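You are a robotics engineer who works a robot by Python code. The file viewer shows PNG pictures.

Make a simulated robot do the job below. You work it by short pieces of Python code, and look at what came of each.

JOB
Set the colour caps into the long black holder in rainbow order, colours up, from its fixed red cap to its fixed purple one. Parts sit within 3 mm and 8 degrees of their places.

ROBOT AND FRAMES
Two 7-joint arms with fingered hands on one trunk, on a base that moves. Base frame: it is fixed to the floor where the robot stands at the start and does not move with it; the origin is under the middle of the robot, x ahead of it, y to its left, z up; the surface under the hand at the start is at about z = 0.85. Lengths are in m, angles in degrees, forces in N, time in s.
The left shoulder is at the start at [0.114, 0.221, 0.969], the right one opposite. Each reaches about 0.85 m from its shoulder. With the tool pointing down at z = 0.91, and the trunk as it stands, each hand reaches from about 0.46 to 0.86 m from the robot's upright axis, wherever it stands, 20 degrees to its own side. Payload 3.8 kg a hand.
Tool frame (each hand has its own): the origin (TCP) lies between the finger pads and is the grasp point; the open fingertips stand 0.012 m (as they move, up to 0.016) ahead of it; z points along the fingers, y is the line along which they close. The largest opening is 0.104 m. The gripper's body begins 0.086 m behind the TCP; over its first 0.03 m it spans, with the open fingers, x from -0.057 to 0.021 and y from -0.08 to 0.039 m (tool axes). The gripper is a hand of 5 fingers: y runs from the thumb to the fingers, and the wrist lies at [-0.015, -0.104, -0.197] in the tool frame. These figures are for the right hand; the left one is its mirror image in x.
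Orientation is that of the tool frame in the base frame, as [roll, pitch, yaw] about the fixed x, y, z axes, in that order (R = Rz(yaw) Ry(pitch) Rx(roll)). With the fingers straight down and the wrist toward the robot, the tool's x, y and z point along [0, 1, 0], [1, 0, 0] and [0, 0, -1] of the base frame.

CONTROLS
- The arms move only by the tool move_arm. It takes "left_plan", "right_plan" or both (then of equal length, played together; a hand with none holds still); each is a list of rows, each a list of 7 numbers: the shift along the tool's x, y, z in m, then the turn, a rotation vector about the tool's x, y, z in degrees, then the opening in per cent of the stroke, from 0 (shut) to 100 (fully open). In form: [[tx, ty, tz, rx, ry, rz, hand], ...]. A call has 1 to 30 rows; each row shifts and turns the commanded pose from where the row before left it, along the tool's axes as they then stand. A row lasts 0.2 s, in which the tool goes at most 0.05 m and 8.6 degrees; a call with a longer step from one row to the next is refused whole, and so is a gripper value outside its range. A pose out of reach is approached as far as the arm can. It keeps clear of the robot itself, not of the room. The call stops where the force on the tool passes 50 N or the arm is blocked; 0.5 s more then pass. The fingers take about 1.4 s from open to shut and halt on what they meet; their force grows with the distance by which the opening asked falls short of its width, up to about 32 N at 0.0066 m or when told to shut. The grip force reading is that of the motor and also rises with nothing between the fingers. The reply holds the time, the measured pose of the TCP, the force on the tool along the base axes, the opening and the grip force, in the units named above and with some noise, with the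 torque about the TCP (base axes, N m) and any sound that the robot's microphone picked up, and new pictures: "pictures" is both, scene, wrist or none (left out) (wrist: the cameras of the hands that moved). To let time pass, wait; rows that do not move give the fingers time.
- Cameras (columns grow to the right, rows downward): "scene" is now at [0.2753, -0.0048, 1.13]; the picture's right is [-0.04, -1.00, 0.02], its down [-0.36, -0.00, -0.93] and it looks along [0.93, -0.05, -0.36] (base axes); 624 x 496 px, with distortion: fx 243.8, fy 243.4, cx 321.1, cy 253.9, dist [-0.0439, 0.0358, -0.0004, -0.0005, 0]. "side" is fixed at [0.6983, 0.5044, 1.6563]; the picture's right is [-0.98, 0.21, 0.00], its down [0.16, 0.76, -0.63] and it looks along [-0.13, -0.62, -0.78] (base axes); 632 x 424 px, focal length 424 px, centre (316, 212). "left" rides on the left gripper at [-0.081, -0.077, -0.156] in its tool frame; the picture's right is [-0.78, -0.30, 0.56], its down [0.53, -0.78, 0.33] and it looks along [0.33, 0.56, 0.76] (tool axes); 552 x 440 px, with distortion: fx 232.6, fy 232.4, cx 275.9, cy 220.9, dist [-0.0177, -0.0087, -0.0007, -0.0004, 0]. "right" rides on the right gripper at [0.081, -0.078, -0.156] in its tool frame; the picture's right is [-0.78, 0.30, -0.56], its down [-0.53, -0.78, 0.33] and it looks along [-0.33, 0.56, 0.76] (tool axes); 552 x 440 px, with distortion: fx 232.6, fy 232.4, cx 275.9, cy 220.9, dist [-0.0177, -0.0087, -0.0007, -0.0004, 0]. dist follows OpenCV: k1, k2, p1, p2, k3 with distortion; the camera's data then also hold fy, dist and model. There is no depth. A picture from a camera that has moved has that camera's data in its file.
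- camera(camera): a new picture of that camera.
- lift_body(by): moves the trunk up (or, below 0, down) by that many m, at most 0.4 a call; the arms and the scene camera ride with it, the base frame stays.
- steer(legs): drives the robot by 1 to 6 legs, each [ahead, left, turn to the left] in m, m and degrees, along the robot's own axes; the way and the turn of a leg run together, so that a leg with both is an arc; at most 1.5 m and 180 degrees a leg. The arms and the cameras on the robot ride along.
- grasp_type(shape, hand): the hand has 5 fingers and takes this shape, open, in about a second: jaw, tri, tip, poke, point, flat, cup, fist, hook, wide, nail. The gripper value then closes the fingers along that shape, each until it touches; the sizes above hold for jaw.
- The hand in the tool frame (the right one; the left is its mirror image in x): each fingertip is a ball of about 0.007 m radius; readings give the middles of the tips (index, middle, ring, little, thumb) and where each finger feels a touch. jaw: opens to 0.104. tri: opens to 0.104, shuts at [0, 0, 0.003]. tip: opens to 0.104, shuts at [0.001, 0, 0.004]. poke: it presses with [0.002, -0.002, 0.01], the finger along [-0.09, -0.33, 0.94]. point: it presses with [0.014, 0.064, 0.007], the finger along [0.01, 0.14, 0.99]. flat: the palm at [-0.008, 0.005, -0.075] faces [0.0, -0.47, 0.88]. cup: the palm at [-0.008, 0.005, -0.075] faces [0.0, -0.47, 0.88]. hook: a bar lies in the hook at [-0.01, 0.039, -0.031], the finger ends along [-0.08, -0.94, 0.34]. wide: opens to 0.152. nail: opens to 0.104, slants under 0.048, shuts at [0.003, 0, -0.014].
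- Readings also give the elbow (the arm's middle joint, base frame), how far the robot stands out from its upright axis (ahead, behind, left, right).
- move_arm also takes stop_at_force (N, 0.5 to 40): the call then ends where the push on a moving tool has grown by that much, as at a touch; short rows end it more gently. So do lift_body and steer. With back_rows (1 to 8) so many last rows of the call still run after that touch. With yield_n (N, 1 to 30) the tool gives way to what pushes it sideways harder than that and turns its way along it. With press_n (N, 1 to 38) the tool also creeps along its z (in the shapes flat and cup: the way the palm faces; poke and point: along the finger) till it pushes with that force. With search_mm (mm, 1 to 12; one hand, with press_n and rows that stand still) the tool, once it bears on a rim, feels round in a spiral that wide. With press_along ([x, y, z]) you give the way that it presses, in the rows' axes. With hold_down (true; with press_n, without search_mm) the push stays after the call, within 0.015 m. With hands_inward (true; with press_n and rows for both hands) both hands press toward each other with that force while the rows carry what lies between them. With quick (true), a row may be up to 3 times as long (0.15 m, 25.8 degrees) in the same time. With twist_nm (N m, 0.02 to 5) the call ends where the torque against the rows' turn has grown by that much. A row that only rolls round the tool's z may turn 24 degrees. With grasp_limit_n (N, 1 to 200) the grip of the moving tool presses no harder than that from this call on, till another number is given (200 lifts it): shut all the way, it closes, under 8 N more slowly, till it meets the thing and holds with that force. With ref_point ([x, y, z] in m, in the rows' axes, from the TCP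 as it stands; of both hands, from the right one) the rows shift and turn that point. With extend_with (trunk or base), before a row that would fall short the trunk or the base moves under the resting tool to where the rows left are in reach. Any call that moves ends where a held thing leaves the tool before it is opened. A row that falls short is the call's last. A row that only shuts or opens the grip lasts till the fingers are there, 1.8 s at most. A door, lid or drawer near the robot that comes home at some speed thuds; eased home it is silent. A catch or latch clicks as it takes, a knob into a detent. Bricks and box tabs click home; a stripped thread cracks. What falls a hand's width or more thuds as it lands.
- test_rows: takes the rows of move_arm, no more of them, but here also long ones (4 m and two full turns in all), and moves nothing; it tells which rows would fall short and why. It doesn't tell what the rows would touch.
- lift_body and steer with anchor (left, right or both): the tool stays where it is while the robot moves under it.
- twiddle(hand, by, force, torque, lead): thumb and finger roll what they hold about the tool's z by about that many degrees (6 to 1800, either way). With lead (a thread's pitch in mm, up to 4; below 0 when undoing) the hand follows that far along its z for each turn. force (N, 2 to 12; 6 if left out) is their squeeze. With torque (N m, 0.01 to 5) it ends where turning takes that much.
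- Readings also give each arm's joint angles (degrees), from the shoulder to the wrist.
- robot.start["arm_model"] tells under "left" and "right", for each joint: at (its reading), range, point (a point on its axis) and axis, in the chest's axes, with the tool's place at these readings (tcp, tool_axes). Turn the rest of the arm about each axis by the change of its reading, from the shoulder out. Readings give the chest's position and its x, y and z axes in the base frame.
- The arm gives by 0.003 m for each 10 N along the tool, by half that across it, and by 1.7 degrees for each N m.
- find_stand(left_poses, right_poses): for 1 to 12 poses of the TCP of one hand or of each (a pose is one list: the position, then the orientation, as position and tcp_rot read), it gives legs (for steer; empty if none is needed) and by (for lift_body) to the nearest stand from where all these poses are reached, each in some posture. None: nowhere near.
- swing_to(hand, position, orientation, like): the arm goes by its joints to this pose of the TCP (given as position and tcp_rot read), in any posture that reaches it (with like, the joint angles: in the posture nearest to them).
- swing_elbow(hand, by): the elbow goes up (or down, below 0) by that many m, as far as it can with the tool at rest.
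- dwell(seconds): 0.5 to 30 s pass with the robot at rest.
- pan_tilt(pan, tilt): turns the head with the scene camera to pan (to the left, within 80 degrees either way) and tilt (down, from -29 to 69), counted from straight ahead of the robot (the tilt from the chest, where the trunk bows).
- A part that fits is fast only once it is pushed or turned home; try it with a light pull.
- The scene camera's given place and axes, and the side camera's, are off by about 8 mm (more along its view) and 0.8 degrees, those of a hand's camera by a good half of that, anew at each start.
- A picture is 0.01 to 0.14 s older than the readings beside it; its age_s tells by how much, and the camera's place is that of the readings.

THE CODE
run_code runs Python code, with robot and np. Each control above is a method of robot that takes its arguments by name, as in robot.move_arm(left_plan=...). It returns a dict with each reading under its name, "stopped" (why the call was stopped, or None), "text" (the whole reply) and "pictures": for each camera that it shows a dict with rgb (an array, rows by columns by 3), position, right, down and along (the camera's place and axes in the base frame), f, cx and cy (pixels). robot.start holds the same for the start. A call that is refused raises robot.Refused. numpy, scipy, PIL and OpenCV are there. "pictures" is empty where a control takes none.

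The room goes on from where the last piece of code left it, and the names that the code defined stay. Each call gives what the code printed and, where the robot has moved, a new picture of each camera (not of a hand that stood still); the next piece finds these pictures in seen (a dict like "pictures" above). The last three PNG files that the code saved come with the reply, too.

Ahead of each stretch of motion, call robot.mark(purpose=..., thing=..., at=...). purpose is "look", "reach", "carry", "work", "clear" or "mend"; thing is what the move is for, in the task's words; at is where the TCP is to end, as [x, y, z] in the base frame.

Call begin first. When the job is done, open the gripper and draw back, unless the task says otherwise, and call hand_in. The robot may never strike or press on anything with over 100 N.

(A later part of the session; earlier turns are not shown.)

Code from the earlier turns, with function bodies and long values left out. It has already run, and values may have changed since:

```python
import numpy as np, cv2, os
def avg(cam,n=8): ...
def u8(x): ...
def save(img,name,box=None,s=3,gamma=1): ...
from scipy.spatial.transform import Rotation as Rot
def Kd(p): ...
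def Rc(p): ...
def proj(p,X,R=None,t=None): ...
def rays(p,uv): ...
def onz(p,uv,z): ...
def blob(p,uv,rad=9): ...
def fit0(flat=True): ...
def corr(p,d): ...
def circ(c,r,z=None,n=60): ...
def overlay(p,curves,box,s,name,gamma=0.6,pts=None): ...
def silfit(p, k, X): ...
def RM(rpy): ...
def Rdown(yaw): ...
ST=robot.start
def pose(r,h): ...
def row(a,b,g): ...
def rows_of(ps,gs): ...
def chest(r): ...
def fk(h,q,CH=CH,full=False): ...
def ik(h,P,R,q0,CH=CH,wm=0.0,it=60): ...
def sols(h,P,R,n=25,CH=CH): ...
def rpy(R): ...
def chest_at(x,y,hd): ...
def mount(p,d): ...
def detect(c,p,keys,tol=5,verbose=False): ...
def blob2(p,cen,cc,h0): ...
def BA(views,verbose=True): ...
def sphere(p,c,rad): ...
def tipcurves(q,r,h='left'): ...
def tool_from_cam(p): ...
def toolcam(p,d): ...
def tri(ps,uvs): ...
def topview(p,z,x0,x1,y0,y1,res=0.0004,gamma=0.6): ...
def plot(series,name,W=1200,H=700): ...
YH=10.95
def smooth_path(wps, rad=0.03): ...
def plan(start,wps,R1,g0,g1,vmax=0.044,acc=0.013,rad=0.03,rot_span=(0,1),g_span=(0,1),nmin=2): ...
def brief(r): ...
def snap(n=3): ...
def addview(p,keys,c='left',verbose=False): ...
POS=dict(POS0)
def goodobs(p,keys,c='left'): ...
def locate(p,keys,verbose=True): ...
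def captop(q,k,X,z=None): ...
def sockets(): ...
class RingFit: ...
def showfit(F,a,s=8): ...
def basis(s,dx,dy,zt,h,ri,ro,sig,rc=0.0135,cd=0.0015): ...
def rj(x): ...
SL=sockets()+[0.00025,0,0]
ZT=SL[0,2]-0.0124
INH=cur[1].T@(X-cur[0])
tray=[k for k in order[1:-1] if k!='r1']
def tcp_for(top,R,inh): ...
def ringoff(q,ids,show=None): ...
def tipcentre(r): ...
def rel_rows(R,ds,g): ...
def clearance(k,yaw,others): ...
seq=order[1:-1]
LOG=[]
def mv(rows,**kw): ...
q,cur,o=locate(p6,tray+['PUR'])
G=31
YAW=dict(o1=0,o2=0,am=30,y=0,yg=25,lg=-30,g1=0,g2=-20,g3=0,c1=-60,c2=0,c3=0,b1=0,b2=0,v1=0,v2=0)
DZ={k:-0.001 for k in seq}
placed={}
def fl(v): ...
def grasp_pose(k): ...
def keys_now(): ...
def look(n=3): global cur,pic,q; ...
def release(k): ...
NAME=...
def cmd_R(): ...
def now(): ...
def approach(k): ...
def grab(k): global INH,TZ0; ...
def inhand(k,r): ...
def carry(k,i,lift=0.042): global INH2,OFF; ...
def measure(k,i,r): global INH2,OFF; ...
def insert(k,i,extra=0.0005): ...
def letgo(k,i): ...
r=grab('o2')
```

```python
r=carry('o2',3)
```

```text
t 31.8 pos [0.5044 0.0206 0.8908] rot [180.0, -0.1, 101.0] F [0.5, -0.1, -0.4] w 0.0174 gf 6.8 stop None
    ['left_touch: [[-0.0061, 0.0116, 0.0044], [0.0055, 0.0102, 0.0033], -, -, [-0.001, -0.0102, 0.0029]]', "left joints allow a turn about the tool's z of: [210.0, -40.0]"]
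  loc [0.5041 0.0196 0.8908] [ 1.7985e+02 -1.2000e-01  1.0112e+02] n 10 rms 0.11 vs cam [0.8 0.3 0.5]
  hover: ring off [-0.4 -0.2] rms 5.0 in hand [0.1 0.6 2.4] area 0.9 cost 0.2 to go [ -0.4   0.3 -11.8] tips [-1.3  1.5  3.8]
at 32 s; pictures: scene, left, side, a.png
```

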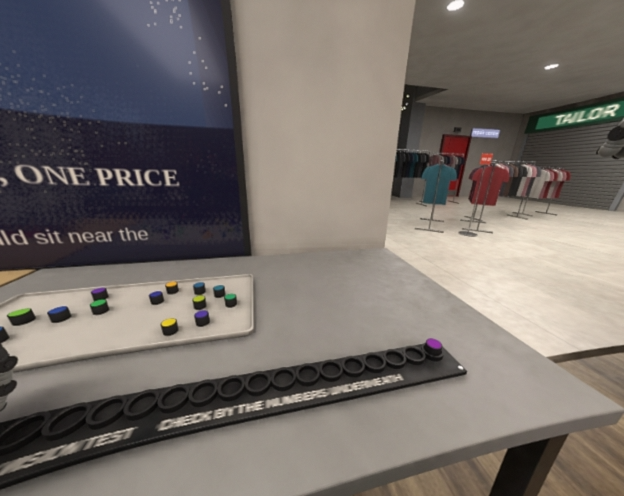

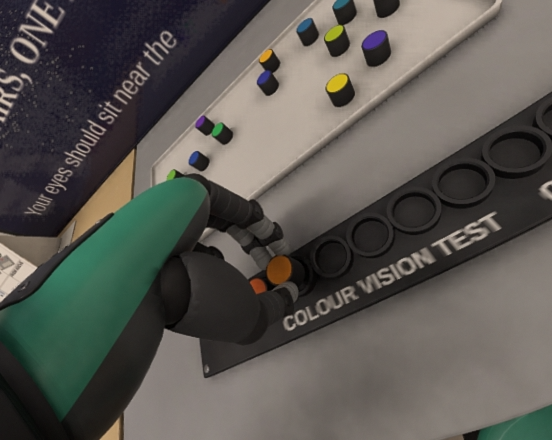

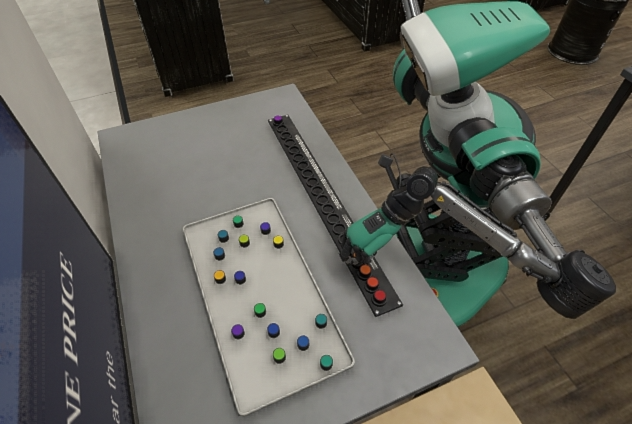

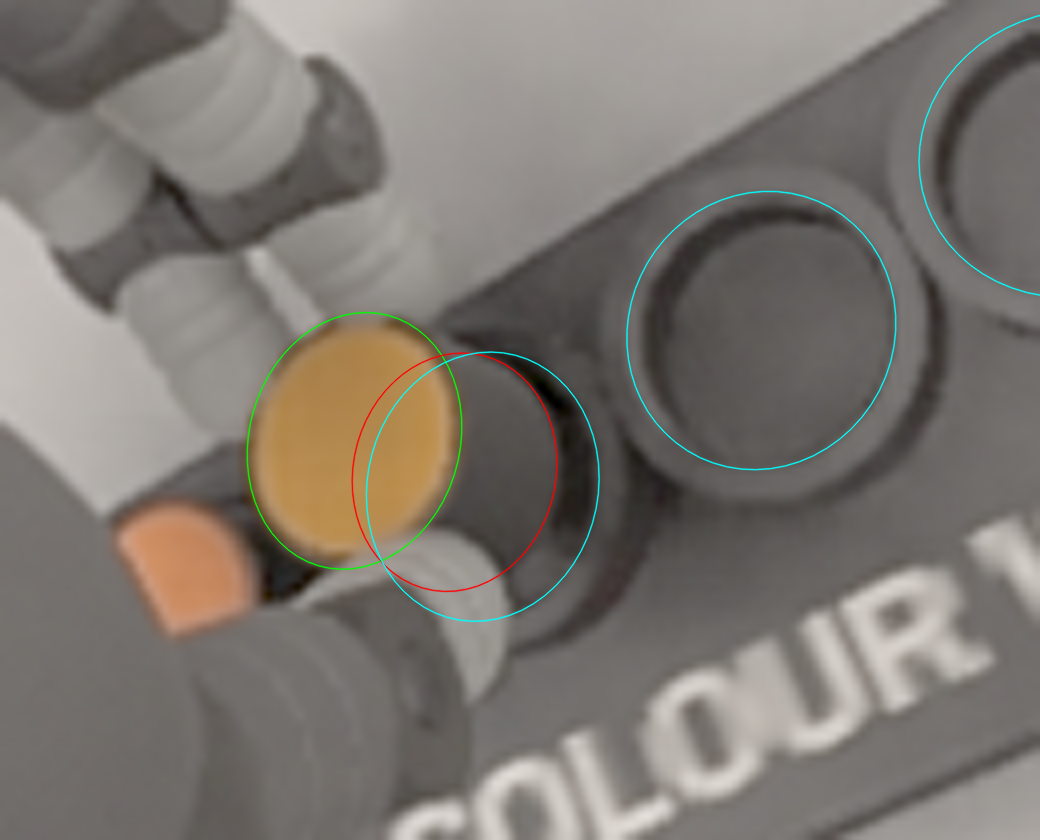

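```python
ok=insert('o2',3) and letgo('o2',3)
def testcap(k,i):
    P,R=grasp_pose(k); up=np.array([0,0,0.045])
    ps=[now(),(cur[0]+up,now()[1]),(SL[i-1]+up,Rdown(YH)),(P+up,R),(P,R),(P+up,R),(SL[i]+up,Rdown(YH)),(SL[i],Rdown(YH))]
    return robot.test_rows(left_plan=rows_of(ps,[G]*7))['text'].split('\n')[0][:300]
for i,k in enumerate(seq,1):
    if k in tray: print(i,k,YAW[k],testcap(k,i))
```

```text
t 33.1 pos [0.5038 0.0204 0.8785] rot [180.0, -0.1, 101.0] F [-0.7, 0.0, -0.3] w 0.0192 gf 7.5 stop None
    ['left_touch: [[-0.0066, 0.0114, 0.0039], [0.0045, 0.0112, 0.0031], -, -, [-0.001, -0.01, 0.003]]', "left joints allow a turn about the tool's z of: [220.0, -40.0]"]
  loc [0.5052 0.0198 0.8785] [ 1.7980e+02 -7.0000e-02  1.0111e+02] n 10 rms 0.06 vs cam [0.8 0.6 0.6]
  set: short by -0.5 cap off [ 0.9 -0.4  0. ] in hand [0.  0.4 1.9] OK
t 34.6 pos [0.5038 0.0204 0.8782] rot [180.0, -0.1, 101.0] F [-0.1, -0.2, -0.1] w 0.032 gf 0.0 stop None
    ['left_mean force: [-0.12, 0.12, 0.25]', 'right_mean force: [-0.04, 0.05, 0.2]', "left joints allow a turn about the tool's z of: [220.0, -40.0]"]
  loc [0.5051 0.0197 0.8783] [ 1.7983e+02 -1.0000e-01  1.0111e+02] n 10 rms 0.07 vs cam [0.6 0.5 0.6]
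  placed off [ 0.1 -0.5  0. ] 0.9
4 am 30 every row is in reach
5 y 0 every row is in reach
6 yg 25 every row is in reach
7 lg -30 every row is in reach
8 g1 0 every row is in reach
9 g2 -20 every row is in reach
10 g3 0 every row is in reach
11 c1 -60 every row is in reach
12 c2 0 every row is in reach
13 c3 0 every row is in reach
14 b1 0 every row is in reach
15 b2 0 every row is in reach
16 in 0 every row is in reach
17 v1 0 every row is in reach
18 v2 0 every row is in reach
at 35 s; pictures: scene, left, side
```

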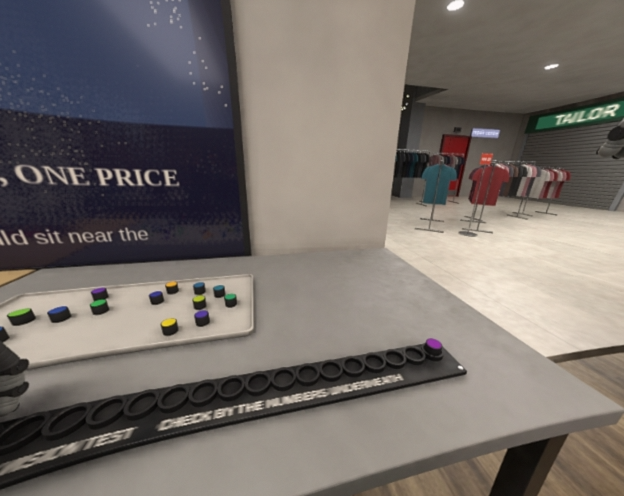

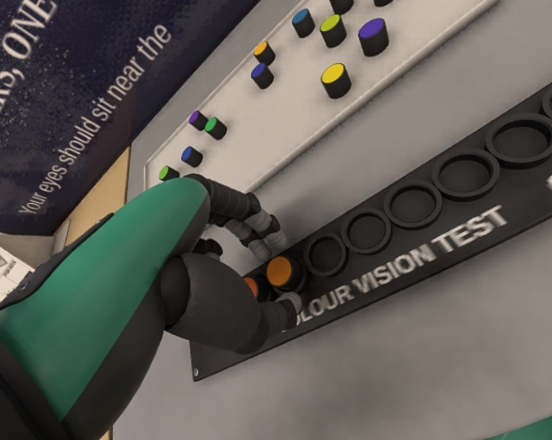

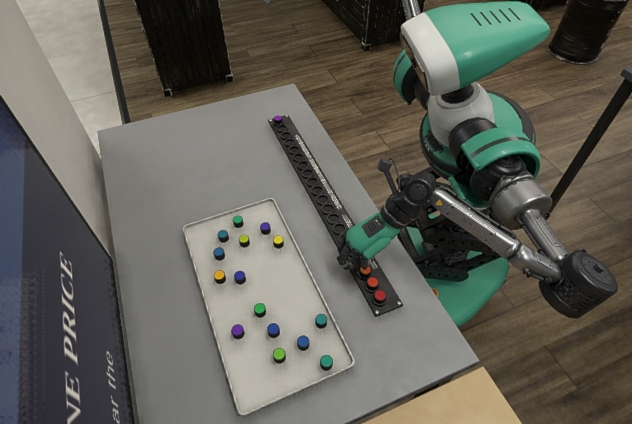

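```python
def brief(r):
    t=[l for l in r['text'].split('\n') if l.startswith('left_touch') or 'sound' in l or 'short' in l or 'heard' in l or 'left the' in l]
    print('t',r['time_s'],'F',r['left_wrist_force'],'w',r['left_width'],'gf',r['left_grip_force'],'stop',r['stopped'],t)
    known=('left_mean','right_mean','left joints','left_touch','right joints')
    ex=[l for l in r['text'].split('\n') if l.split(':')[0] not in ST and not l.startswith(known) and l not in t]
    if ex: print('   !!',ex)
def release(k):
    robot.mark(purpose='clear',thing=NAME[k]+' colour cap',at=fl(cur[0]))
    return mv([[0,0,-0.0001,0,0,0,G],[0,0,-0.0004,0,0,0,G]])
def letgo(k,i):
    r=release(k); look()
    X,ar=captop(q,k,SL[i]); print('  placed off',((X-SL[i])*1000).round(1),round(ar,2)); placed[k]=i
    return np.linalg.norm((X-SL[i])[:2])<0.0022 and r['left_width']>0.028 and 'left_touch' not in r['text']
def fetch(k,i):
    r=approach(k); P,R=grasp_pose(k)
    if r['stopped'] or np.linalg.norm((cur[0]-P)[:2])>0.004: print('CHECK approach'); return False
    r=grab(k)
    if r['stopped'] or np.linalg.norm(INH[:2])>0.0045 or r['left_grip_force']<3: print('CHECK grab'); return False
    r=carry(k,i)
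    return r['stopped'] is None and np.linalg.norm(OFF[:2])<0.004 and r['left_grip_force']>3
print(fetch('am',4))
```

```text
t 37.5 F [-0.8, -0.1, 0.2] w 0.032 gf 0.0 stop None []
  loc [ 0.8048 -0.0019  0.8944] [ 1.7970e+02 -1.0000e-01  1.3054e+02] n 4 rms 0.08 vs cam [0.4 0.9 0.2]
  cap seen off [-0.2  0.   0. ] 0.9 hand off [-0.9 -0.  23.1]
t 39.7 F [0.0, 0.3, -0.1] w 0.0181 gf 4.5 stop None ['left_touch: [[-0.0071, 0.0117, 0.0043], [0.0054, 0.0094, 0.004], -, -, [-0.001, -0.0123, 0.0034]]']
  loc [ 8.063e-01 -6.000e-04  8.699e-01] [179.74  -0.   130.59] n 2 rms 0.03 vs cam [2.  1.1 0.6]
  grabbed: cap moved [-0.2 -0.7  0. ] area 0.9 in hand [-1.2 -1.1 -2.3] tips [-3.2 -0.1  3.8] 18.1
t 42.3 F [1.3, 0.1, -0.9] w 0.0181 gf 9.9 stop None ['left_touch: [[-0.0072, 0.0126, 0.0037], [0.0057, 0.0088, 0.0035], -, -, [-0.0005, -0.0103, 0.0024]]']
  loc [ 0.5102 -0.0114  0.8867] [-1.7978e+02  6.0000e-02  1.0100e+02] n 9 rms 0.06 vs cam [-0.2 -0.8  0.3]
  hover: ring off [-0.1 -0.3] rms 5.0 in hand [-1.   0.1 -2.1] area 0.9 cost 0.4 to go [  0.4   0.  -12.2] tips [-2.   0.7  3.4]
True
at 42 s; pictures: scene, left, side, a.png
```

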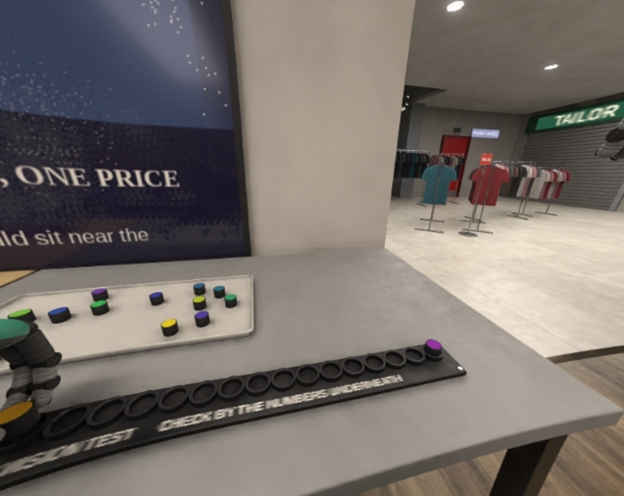

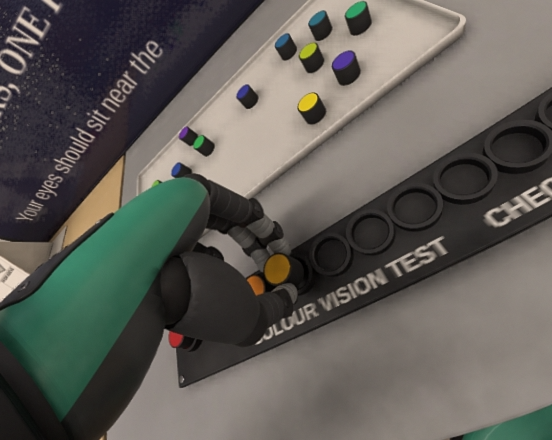

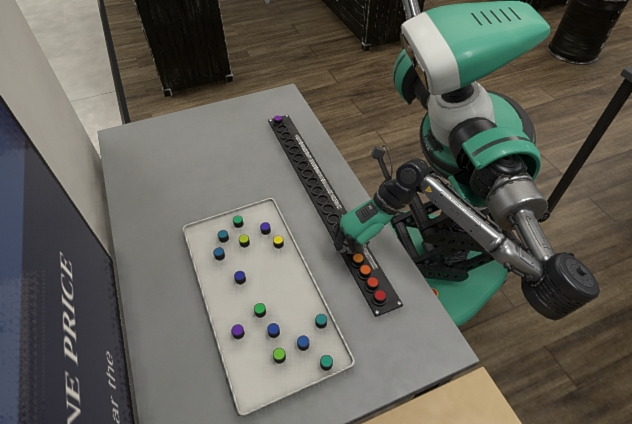

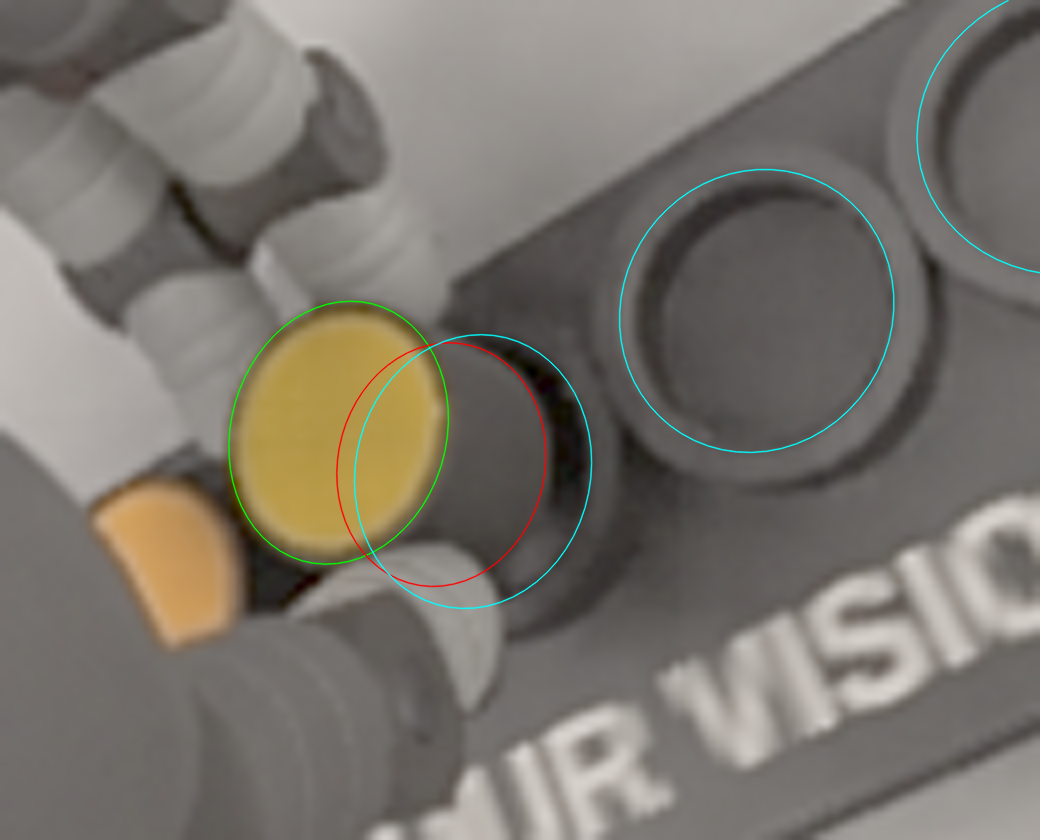

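```python
def step(i):
    k=seq[i-1]
    if not insert(k,i): return False
    if not letgo(k,i): print('CHECK release'); return False
    return fetch(seq[i],i+1) if i<18 else True
print(step(4))
```

```text
t 44.2 F [-0.7, 0.4, 2.3] w 0.0183 gf 10.1 stop stopped in row 4 (left hand): the force on the tool changed by as much as was asked; the commanded pose now lies on the row's line, as far along as the tool got ['left_touch: [[-0.0066, 0.0117, 0.0039], [0.0067, 0.0085, 0.0064], -, -, [-0.0006, -0.0116, 0.0038]]']
   !! ["stopped in row 4 (left hand): the force on the tool changed by as much as was asked; the commanded pose now lies on the row's line, as far along as the tool got"]
  loc [ 0.5111 -0.0116  0.8765] [-1.7999e+02 -2.0000e-02  1.0086e+02] n 9 rms 0.06 vs cam [ 1.4 -1.2  0.8]
  set: short by 2.0 cap off [1.  0.5 0. ] in hand [-0.1  0.9 -0.1] CHECK
False
at 44 s; pictures: scene, left, side
```

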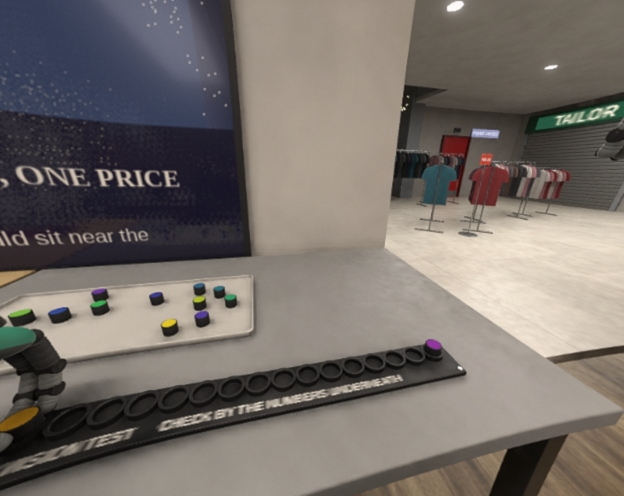

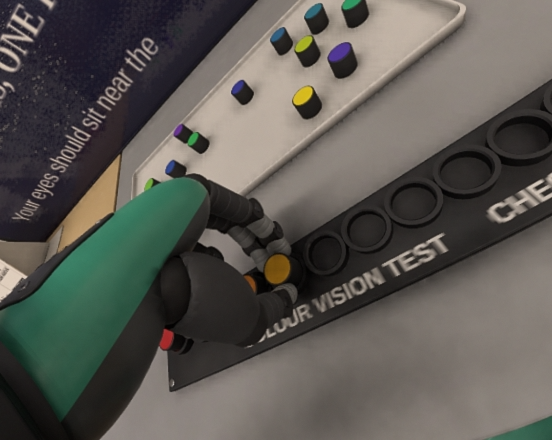

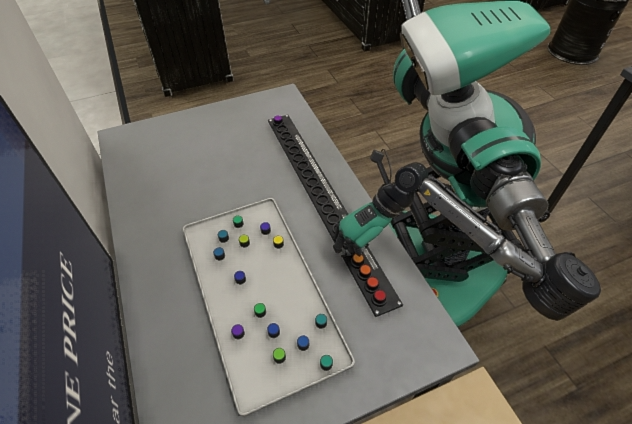

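```python
for k in seq: DZ[k]=0.0002
ok=letgo('am',4); print(ok)
ps=avg('scene',3); 
save(pic['rgb'],'b.png',(235,215,345,325),9,0.5)
if ok: print(fetch('y',5))
```

```text
t 45.7 F [0.8, -0.6, 0.6] w 0.0324 gf 0.1 stop None []
  loc [ 0.5104 -0.0115  0.8764] [-1.7993e+02  2.0000e-02  1.0087e+02] n 9 rms 0.08 vs cam [ 1.4 -1.1  0.7]
  placed off [-1.  -0.9  0. ] 0.91
True
t 47.8 F [-0.8, 0.1, 0.1] w 0.032 gf 0.1 stop None []
  loc [ 0.6687 -0.068   0.8952] [-1.7982e+02 -1.0000e-02  1.0091e+02] n 6 rms 0.08 vs cam [-0.  -0.2 -0.6]
  cap seen off [-0.1  0.   0. ] 0.9 hand off [ 0.1 -0.9 22.7]
t 50.0 F [0.1, 0.9, 0.6] w 0.0161 gf 6.5 stop None ['left_touch: [[-0.0066, 0.0104, 0.0039], [0.0051, 0.0084, 0.0037], -, -, [-0.0004, -0.0128, 0.0033]]']
  loc [ 0.6693 -0.0662  0.8714] [-1.7997e+02  5.0000e-02  1.0091e+02] n 5 rms 0.05 vs cam [ 0.3 -0.1  0.4]
  grabbed: cap moved [-2.4 -0.8  0. ] area 0.91 in hand [-1.4 -2.6 -0.8] tips [-1.9 -0.7  3.3] 17.9
t 52.0 F [1.2, 0.2, -0.1] w 0.0152 gf 10.1 stop None ['left_touch: [[-0.0063, 0.0112, 0.0037], [0.0049, 0.0083, 0.0036], -, -, [0.0004, -0.0126, 0.0029]]']
  loc [ 0.5171 -0.0444  0.888 ] [-1.7996e+02  7.0000e-02  1.0091e+02] n 8 rms 0.04 vs cam [ 0.7 -0.5  0.8]
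  hover: ring off [-0.3 -0.2] rms 4.9 in hand [-0.9 -0.9 -0.2] area 0.89 cost 0.0 to go [  0.5   0.8 -11.6] tips [-2.5 -0.6  3.7]
True
at 52 s; pictures: scene, left, side, b.png, a.png
```

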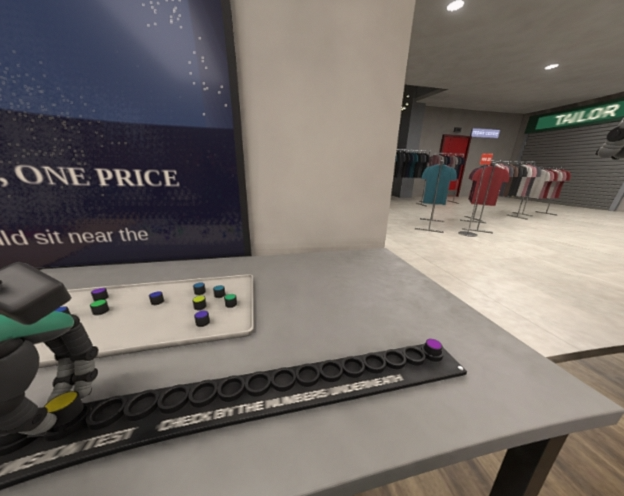

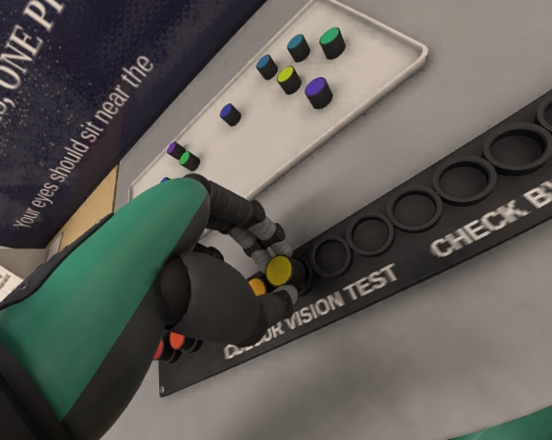

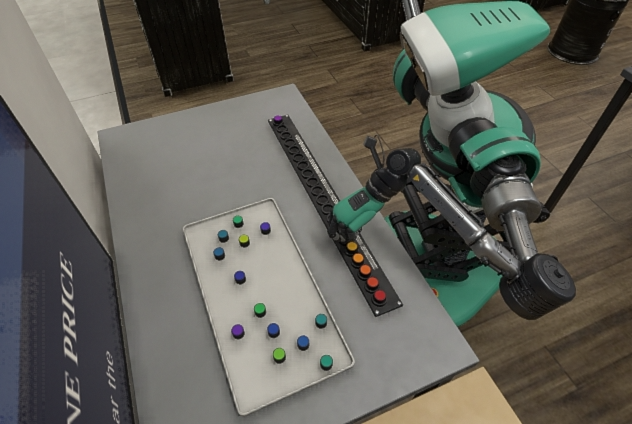

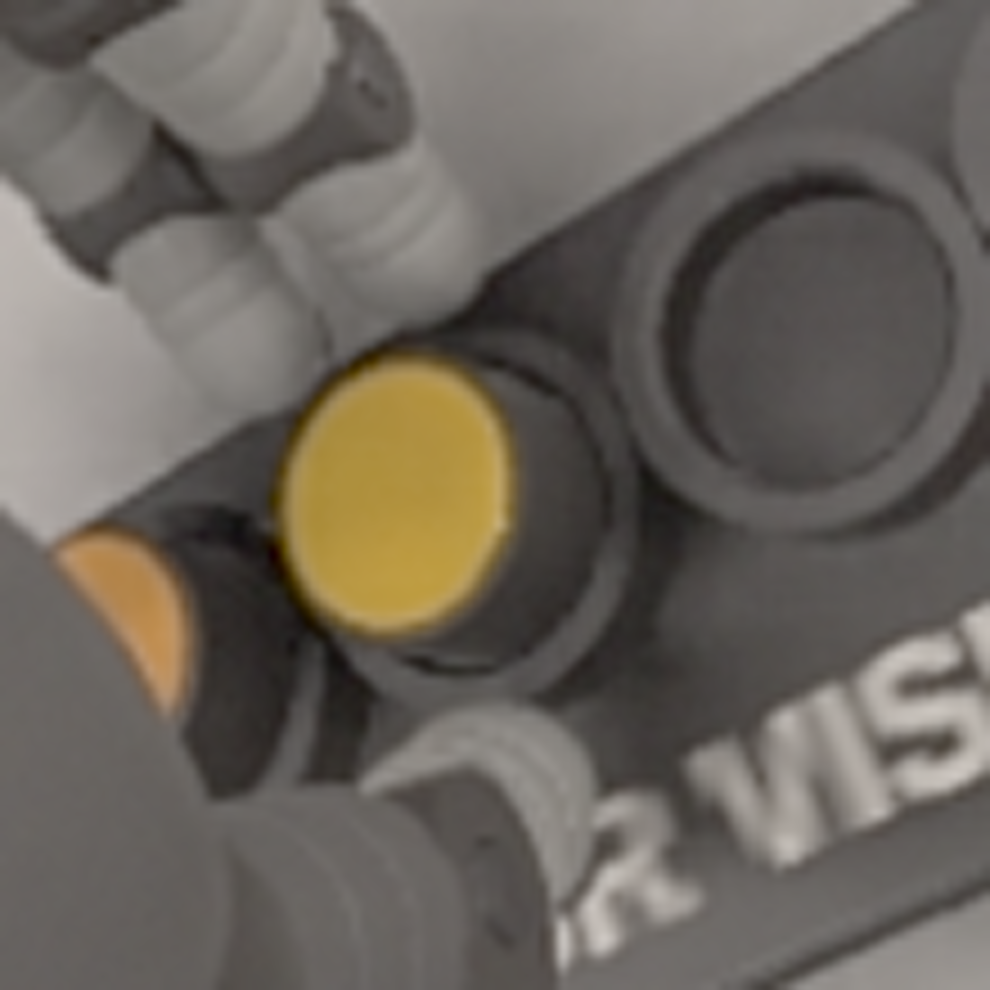

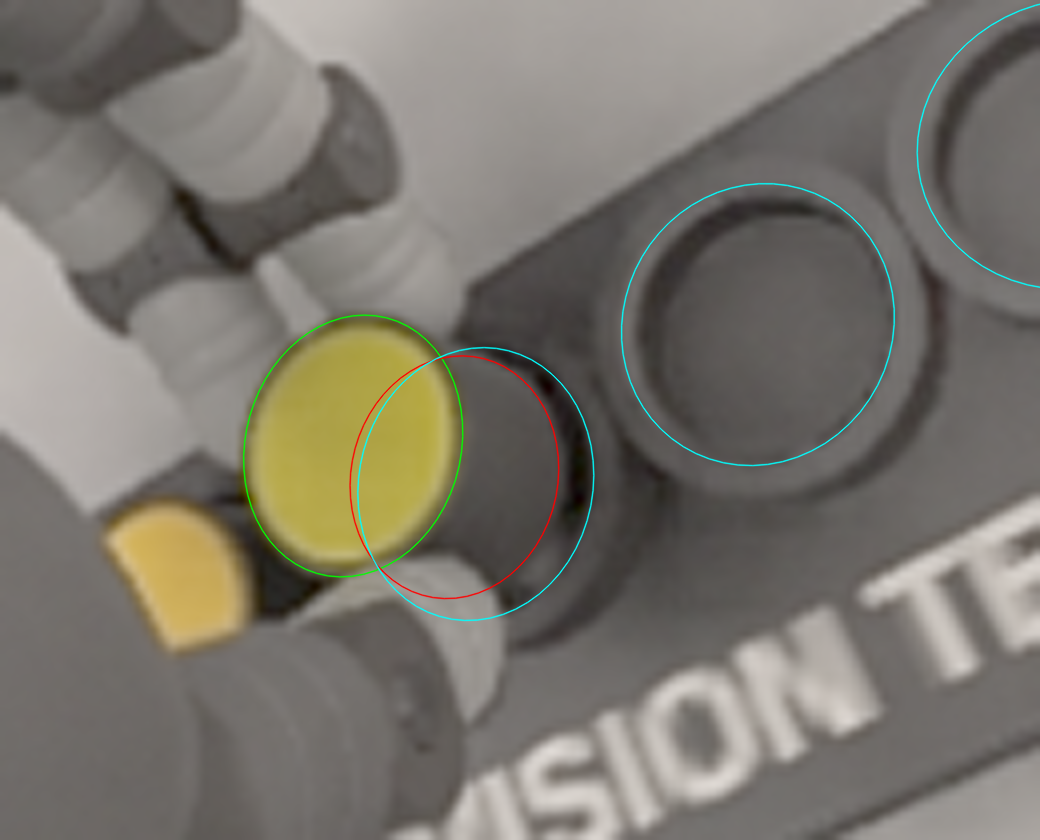

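```python
INH0=np.array([-0.0008,-0.0008,0])
def grab(k):
    global INH,TZ0
    P,R=grasp_pose(k); d=P-cur[0]; d[2]=-(0.021+0.45*(-d[2]-0.021)); d[:2]*=0.7
    rows=rel_rows(cmd_R(),[[d[0]*.6,d[1]*.6,d[2]*.27],[d[0]*.4,d[1]*.4,d[2]*.48],[0,0,d[2]*.25]],G)+[[0,0,0,0,0,0,G-3],[0,0,0,0,0,0,0]]
    r=mv(rows,grasp_limit_n=10); tray.remove(k); look()
    X,ar=captop(q,k,POS[k]); INH=cur[1].T@(X-cur[0]); tc,rad=tipcentre(r); TZ0=tc[2]
    print('  grabbed: cap moved',((X-POS[k])*1000).round(1),'area',round(ar,2),'in hand',(INH*1000).round(1),'tips',(tc*1000).round(1),round(rad*1000,1))
    return r
def insert(k,i,extra=0.0002):
    d=OFF-[0,0,extra]; z0=cur[0][2]; n=max(2,int(np.ceil((-d[2]-0.002)/0.0036))); dz=(d[2]+0.002)/n
    r=mv(rel_rows(cmd_R(),[[d[0],d[1],-0.002]]+[[0,0,dz]]*n,0),stop_at_force=5); look()
    X,ar=captop(q,k,SL[i]); a=cur[1].T@(X-cur[0]); short=(cur[0][2]-(z0+OFF[2]))
    ok=short<0.0022 and np.linalg.norm((X-SL[i])[:2])<0.0022 and np.linalg.norm(r['left_wrist_force'])<7
    print('  set: short by %.1f'%(short*1000),'cap off',((X-SL[i])*1000).round(1),'in hand',(a*1000).round(1),'OK' if ok else 'CHECK')
    return ok
print(step(5))
```

```text
t 53.2 F [0.9, 0.2, 1.6] w 0.0152 gf 10.1 stop None ['left_touch: [[-0.0074, 0.0113, 0.004], [0.0052, 0.0086, 0.005], -, -, [0.0001, -0.0125, 0.0025]]']
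  loc [ 0.5184 -0.0424  0.8771] [-1.7991e+02  5.0000e-02  1.0084e+02] n 9 rms 0.09 vs cam [ 1.8 -1.1  0.6]
  set: short by 0.7 cap off [0.7 1.3 0. ] in hand [-0.6 -0.6  0.5] OK
t 54.9 F [0.1, -0.3, -0.3] w 0.0327 gf 0.0 stop None []
  loc [ 0.5182 -0.0423  0.8766] [-1.7987e+02  4.0000e-02  1.0087e+02] n 9 rms 0.12 vs cam [ 1.8 -1.   0.5]
  placed off [-0.4  0.3  0. ] 0.9
t 57.5 F [0.0, 1.3, -0.6] w 0.0324 gf 0.1 stop None []
  loc [ 0.7474 -0.085   0.8947] [-179.99   -0.28  125.93] n 5 rms 0.11 vs cam [1.2 1.  0.6]
  cap seen off [-0.2  0.1  0. ] 0.9 hand off [ 1.5  0.2 22.2]
t 59.7 F [1.6, 0.4, 0.0] w 0.0171 gf 4.5 stop None ['left_touch: [[-0.0075, 0.0102, 0.004], [0.0056, 0.0066, 0.0046], -, -, [-0.0014, -0.013, 0.0024]]']
  loc [ 0.7461 -0.0846  0.8734] [ 1.7997e+02 -1.7000e-01  1.2591e+02] n 4 rms 0.09 vs cam [0.7 0.9 0.2]
  grabbed: cap moved [-1.3 -1.3  0. ] area 0.92 in hand [-1.4 -3.2  1.2] tips [-2.7 -2.3  3.7] 17.9
t 62.2 F [0.2, -0.1, -0.6] w 0.0162 gf 7.1 stop None ['left_touch: [[-0.0085, 0.0101, 0.0041], [0.0052, 0.0068, 0.0039], -, -, [-0.0015, -0.0123, 0.0032]]']
  loc [ 0.522  -0.076   0.8885] [179.96   0.29 100.99] n 7 rms 0.05 vs cam [ 0.2 -0.3 -0.2]
  hover: ring off [-0.4 -0.1] rms 4.8 in hand [-1.1 -1.6  1.8] area 0.88 cost 1.0 to go [  2.4   0.5 -10.1] tips [-1.5 -1.2  3.7]
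True
at 62 s; pictures: scene, left, side, a.png
```

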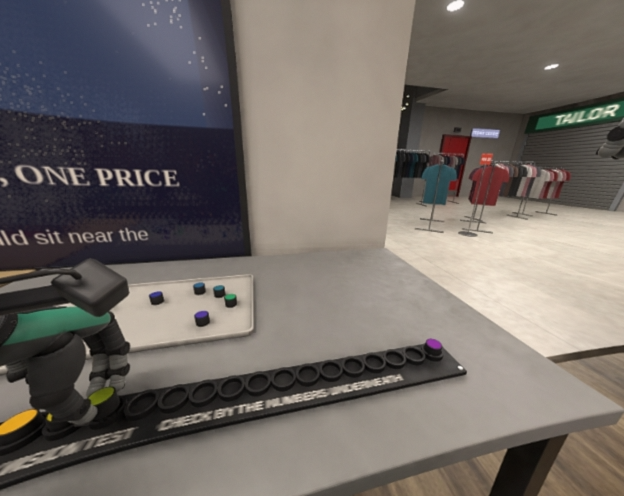

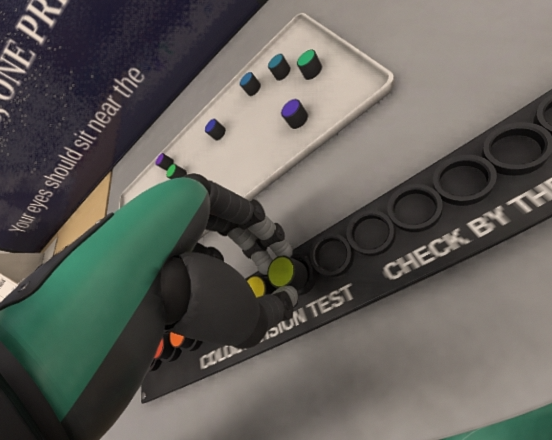

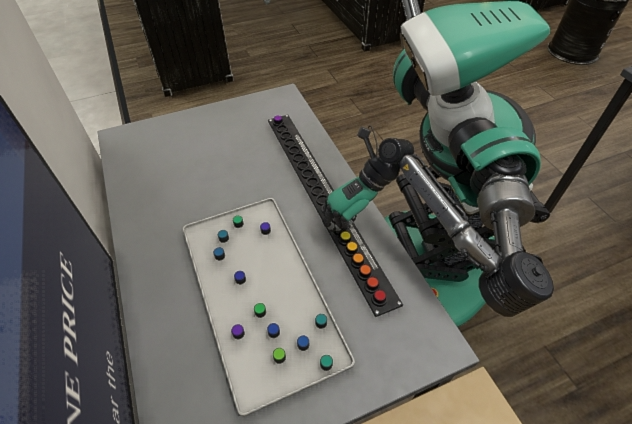

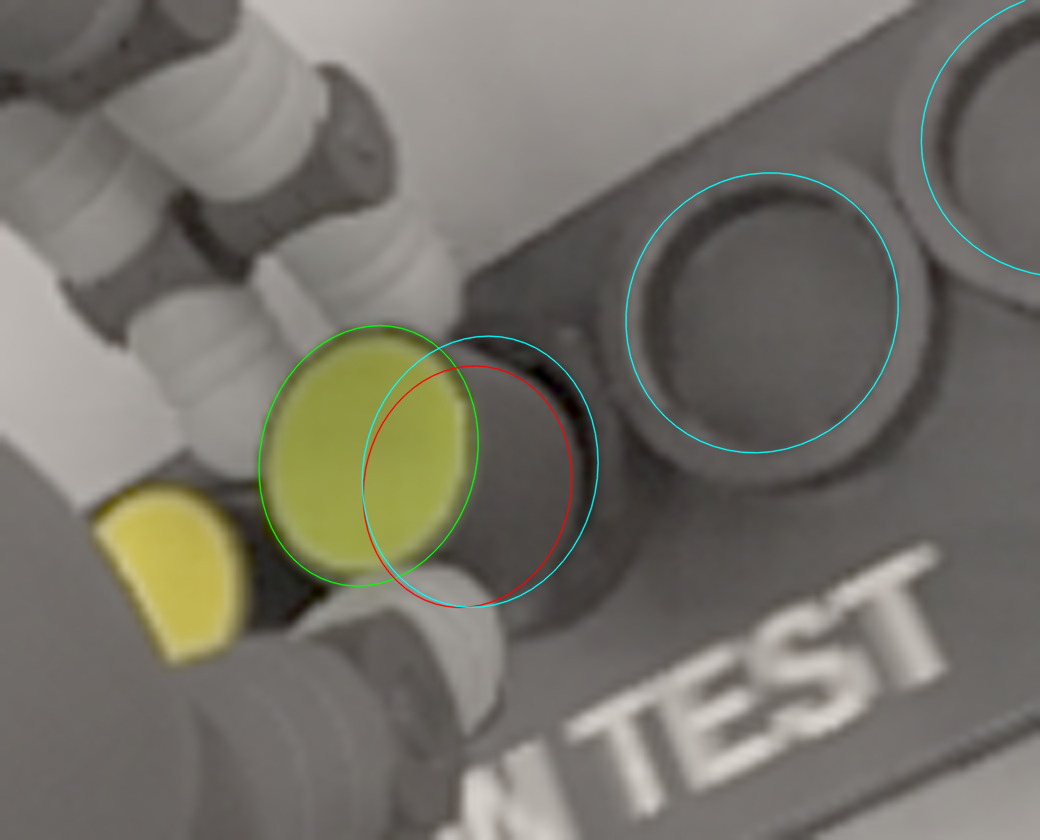

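```python
INH0=np.array([-0.0005,0.0005,0])
BIAS=np.array([-0.0007,-0.0002,0])
def insert(k,i,extra=0.0002):
    d=OFF+BIAS-[0,0,extra]; z0=cur[0][2]; n=max(2,int(np.ceil((-d[2]-0.0015)/0.0036))); dz=(d[2]+0.0015)/n
    r=mv(rel_rows(cmd_R(),[[d[0],d[1],-0.0015]]+[[0,0,dz]]*n,0),stop_at_force=5); look()
    X,ar=captop(q,k,SL[i]); a=cur[1].T@(X-cur[0]); short=(cur[0][2]-(z0+OFF[2]))
    ok=short<0.0022 and np.linalg.norm((X-SL[i])[:2])<0.0022 and np.linalg.norm(r['left_wrist_force'])<7
    print('  set: short by %.1f'%(short*1000),'cap off',((X-SL[i])*1000).round(1),'in hand',(a*1000).round(1),'OK' if ok else 'CHECK')
    return ok
print(step(6))
```

```text
t 63.3 F [0.7, 0.5, 0.9] w 0.0162 gf 7.8 stop None ['left_touch: [[-0.0079, 0.0103, 0.0038], [0.0049, 0.0072, 0.0043], -, -, [0.0, -0.0116, 0.0032]]']
  loc [ 0.5254 -0.0758  0.879 ] [180.     0.28 101.06] n 7 rms 0.04 vs cam [0.3 0.6 0.5]
  set: short by 0.6 cap off [ 0.7 -0.   0. ] in hand [-0.7 -1.4  2.4] OK
t 64.9 F [0.0, 0.4, 0.4] w 0.032 gf 0.0 stop None []
  loc [ 0.5254 -0.076   0.8793] [179.97   0.28 101.06] n 7 rms 0.05 vs cam [0.2 0.4 0.5]
  placed off [-0.1 -0.9  0. ] 0.89
t 67.6 F [0.1, 0.3, -1.4] w 0.0321 gf 0.1 stop None []
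  loc [0.7076 0.1952 0.8952] [1.7984e+02 4.0000e-02 7.0760e+01] n 8 rms 0.08 vs cam [-0.9  0.2  1.1]
  cap seen off [0.1 0.  0. ] 0.89 hand off [ 0.7  0.5 22.8]
t 69.6 F [0.8, 0.1, 0.2] w 0.0198 gf 5.1 stop None ['left_touch: [-, [0.0056, 0.008, 0.0042], -, -, [0.0001, -0.013, 0.0027]]']
  loc [0.7061 0.194  0.8724] [ 1.7985e+02 -8.0000e-02  7.0810e+01] n 6 rms 0.07 vs cam [-0.9 -0.5  0.1]
  grabbed: cap moved [-3.   1.3  0. ] area 0.93 in hand [ 0.7 -2.3  0.1] tips [-0.7 -2.1  3.2] 19.1
t 72.6 F [1.7, 0.2, 0.1] w 0.0155 gf 9.9 stop None ['left_touch: [[-0.007, 0.0098, 0.0044], [0.0059, 0.0089, 0.0036], -, -, [-0.0003, -0.012, 0.0036]]']
  loc [ 0.5317 -0.1089  0.8891] [179.81  -0.18 100.81] n 6 rms 0.04 vs cam [ 0.5 -1.1  0.4]
  hover: ring off [-0.5 -0.1] rms 5.0 in hand [ 0.8 -1.2  0.6] area 0.89 cost 1.9 to go [ -1.1  -0.9 -11.9] tips [-0.2 -0.3  3.6]
True
at 73 s; pictures: scene, left, side, a.png
```

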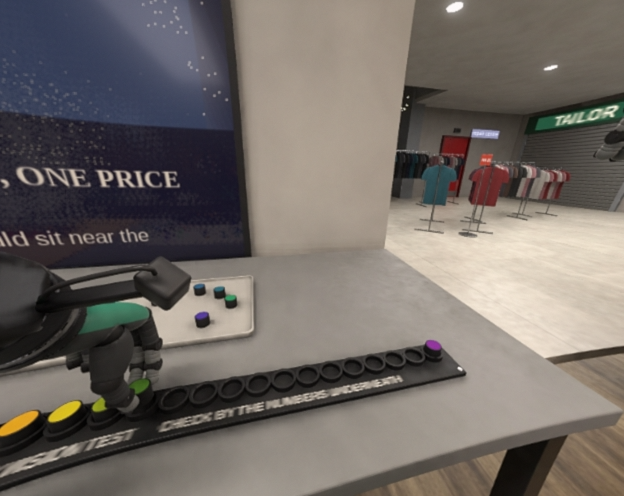

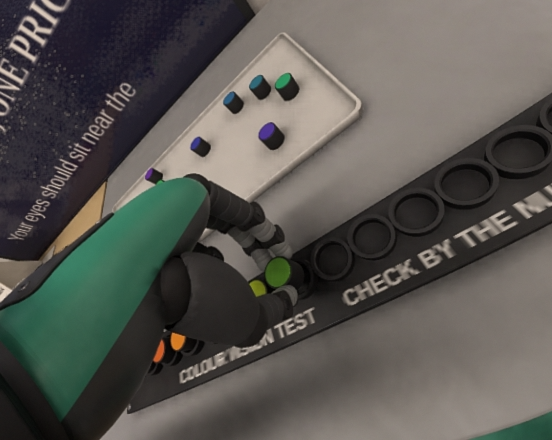

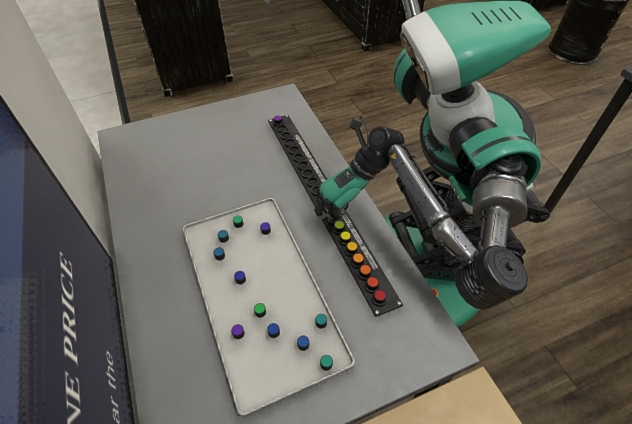

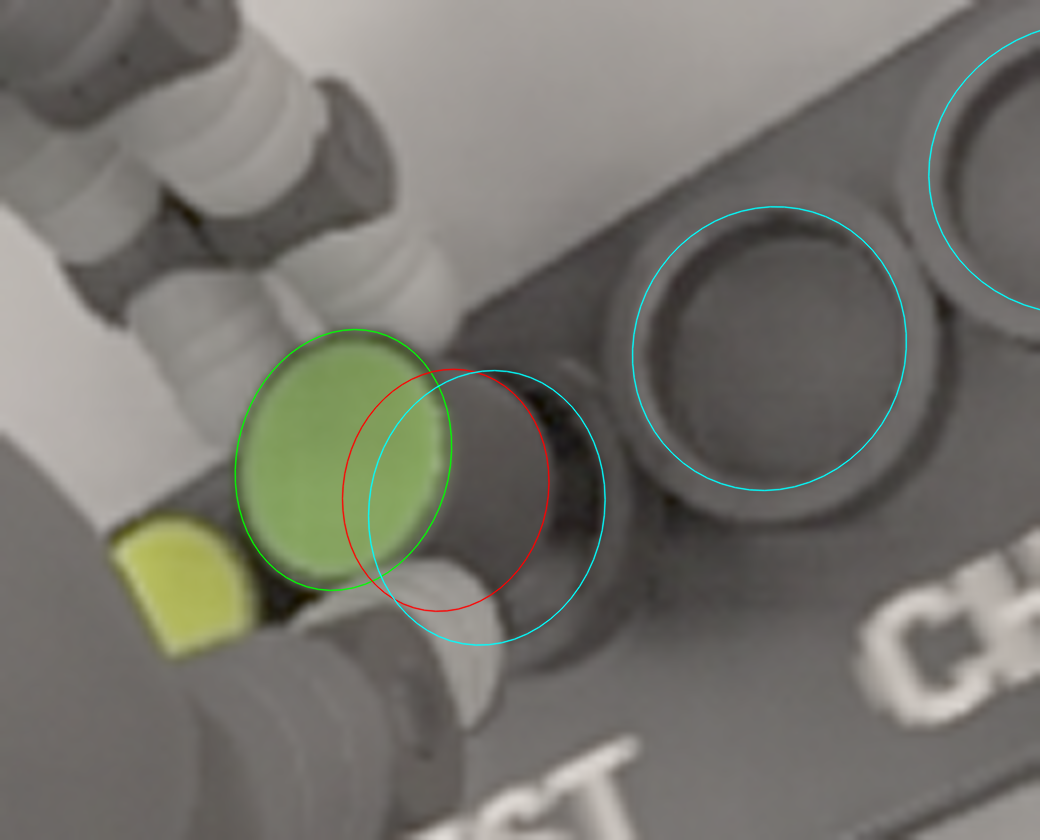

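```python
print(step(7))
```

```text
t 73.9 F [0.6, 0.7, -0.2] w 0.0156 gf 10.4 stop None ['left_touch: [[-0.0074, 0.0101, 0.0047], [0.0068, 0.0084, 0.0024], -, -, [0.0011, -0.0121, 0.003]]']
  loc [ 0.5304 -0.1093  0.8783] [ 1.7994e+02 -1.7000e-01  1.0076e+02] n 6 rms 0.04 vs cam [ 0.1 -0.  -0.3]
  set: short by 1.1 cap off [-0.1  0.5  0. ] in hand [ 0.9 -0.6  1.7] OK
t 75.6 F [-0.3, 0.2, -0.1] w 0.0326 gf 0.1 stop None []
  loc [ 0.5299 -0.1094  0.8784] [179.91  -0.18 100.8 ] n 6 rms 0.06 vs cam [ 0.1 -0.1 -0.3]
  placed off [-1.4 -0.5  0. ] 0.91
t 78.3 F [0.0, 0.3, 0.5] w 0.0326 gf 0.1 stop None []
  loc [0.7311 0.094  0.8939] [-1.7996e+02 -2.0000e-02  1.0116e+02] n 4 rms 0.04 vs cam [0.9 0.1 0.1]
  cap seen off [-0.  0.  0.] 0.89 hand off [ 0.2  0.1 21.5]
t 80.6 F [-0.3, -0.4, 0.0] w 0.0189 gf 6.9 stop None ['left_touch: [[-0.0068, 0.012, 0.0047], [0.006, 0.0096, 0.0041], -, -, [-0.001, -0.0106, 0.003]]']
  loc [0.7304 0.0935 0.8728] [-1.7996e+02 -7.0000e-02  1.0119e+02] n 3 rms 0.03 vs cam [ 1.5 -1.   1.7]
  grabbed: cap moved [-1.7 -0.4  0. ] area 0.9 in hand [-0.3 -0.7  0.5] tips [-2.5  0.7  3.6] 17.9
t 83.4 F [-0.3, 0.3, 0.2] w 0.0153 gf 6.8 stop None ['left_touch: [[-0.0082, 0.0121, 0.0039], [0.0051, 0.0101, 0.0036], -, -, [-0.0014, -0.0113, 0.0025]]']
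  loc [ 0.5366 -0.1405  0.8914] [-1.7999e+02  2.0000e-02  1.0113e+02] n 6 rms 0.05 vs cam [-0.1 -0.9 -0.2]
  hover: ring off [-0.6 -0. ] rms 4.6 in hand [-0.9  0.2  1.1] area 0.9 cost 1.5 to go [ -1.5  -0.1 -13.7] tips [-3.3  0.3  3.4]
True
at 83 s; pictures: scene, left, side, a.png
```

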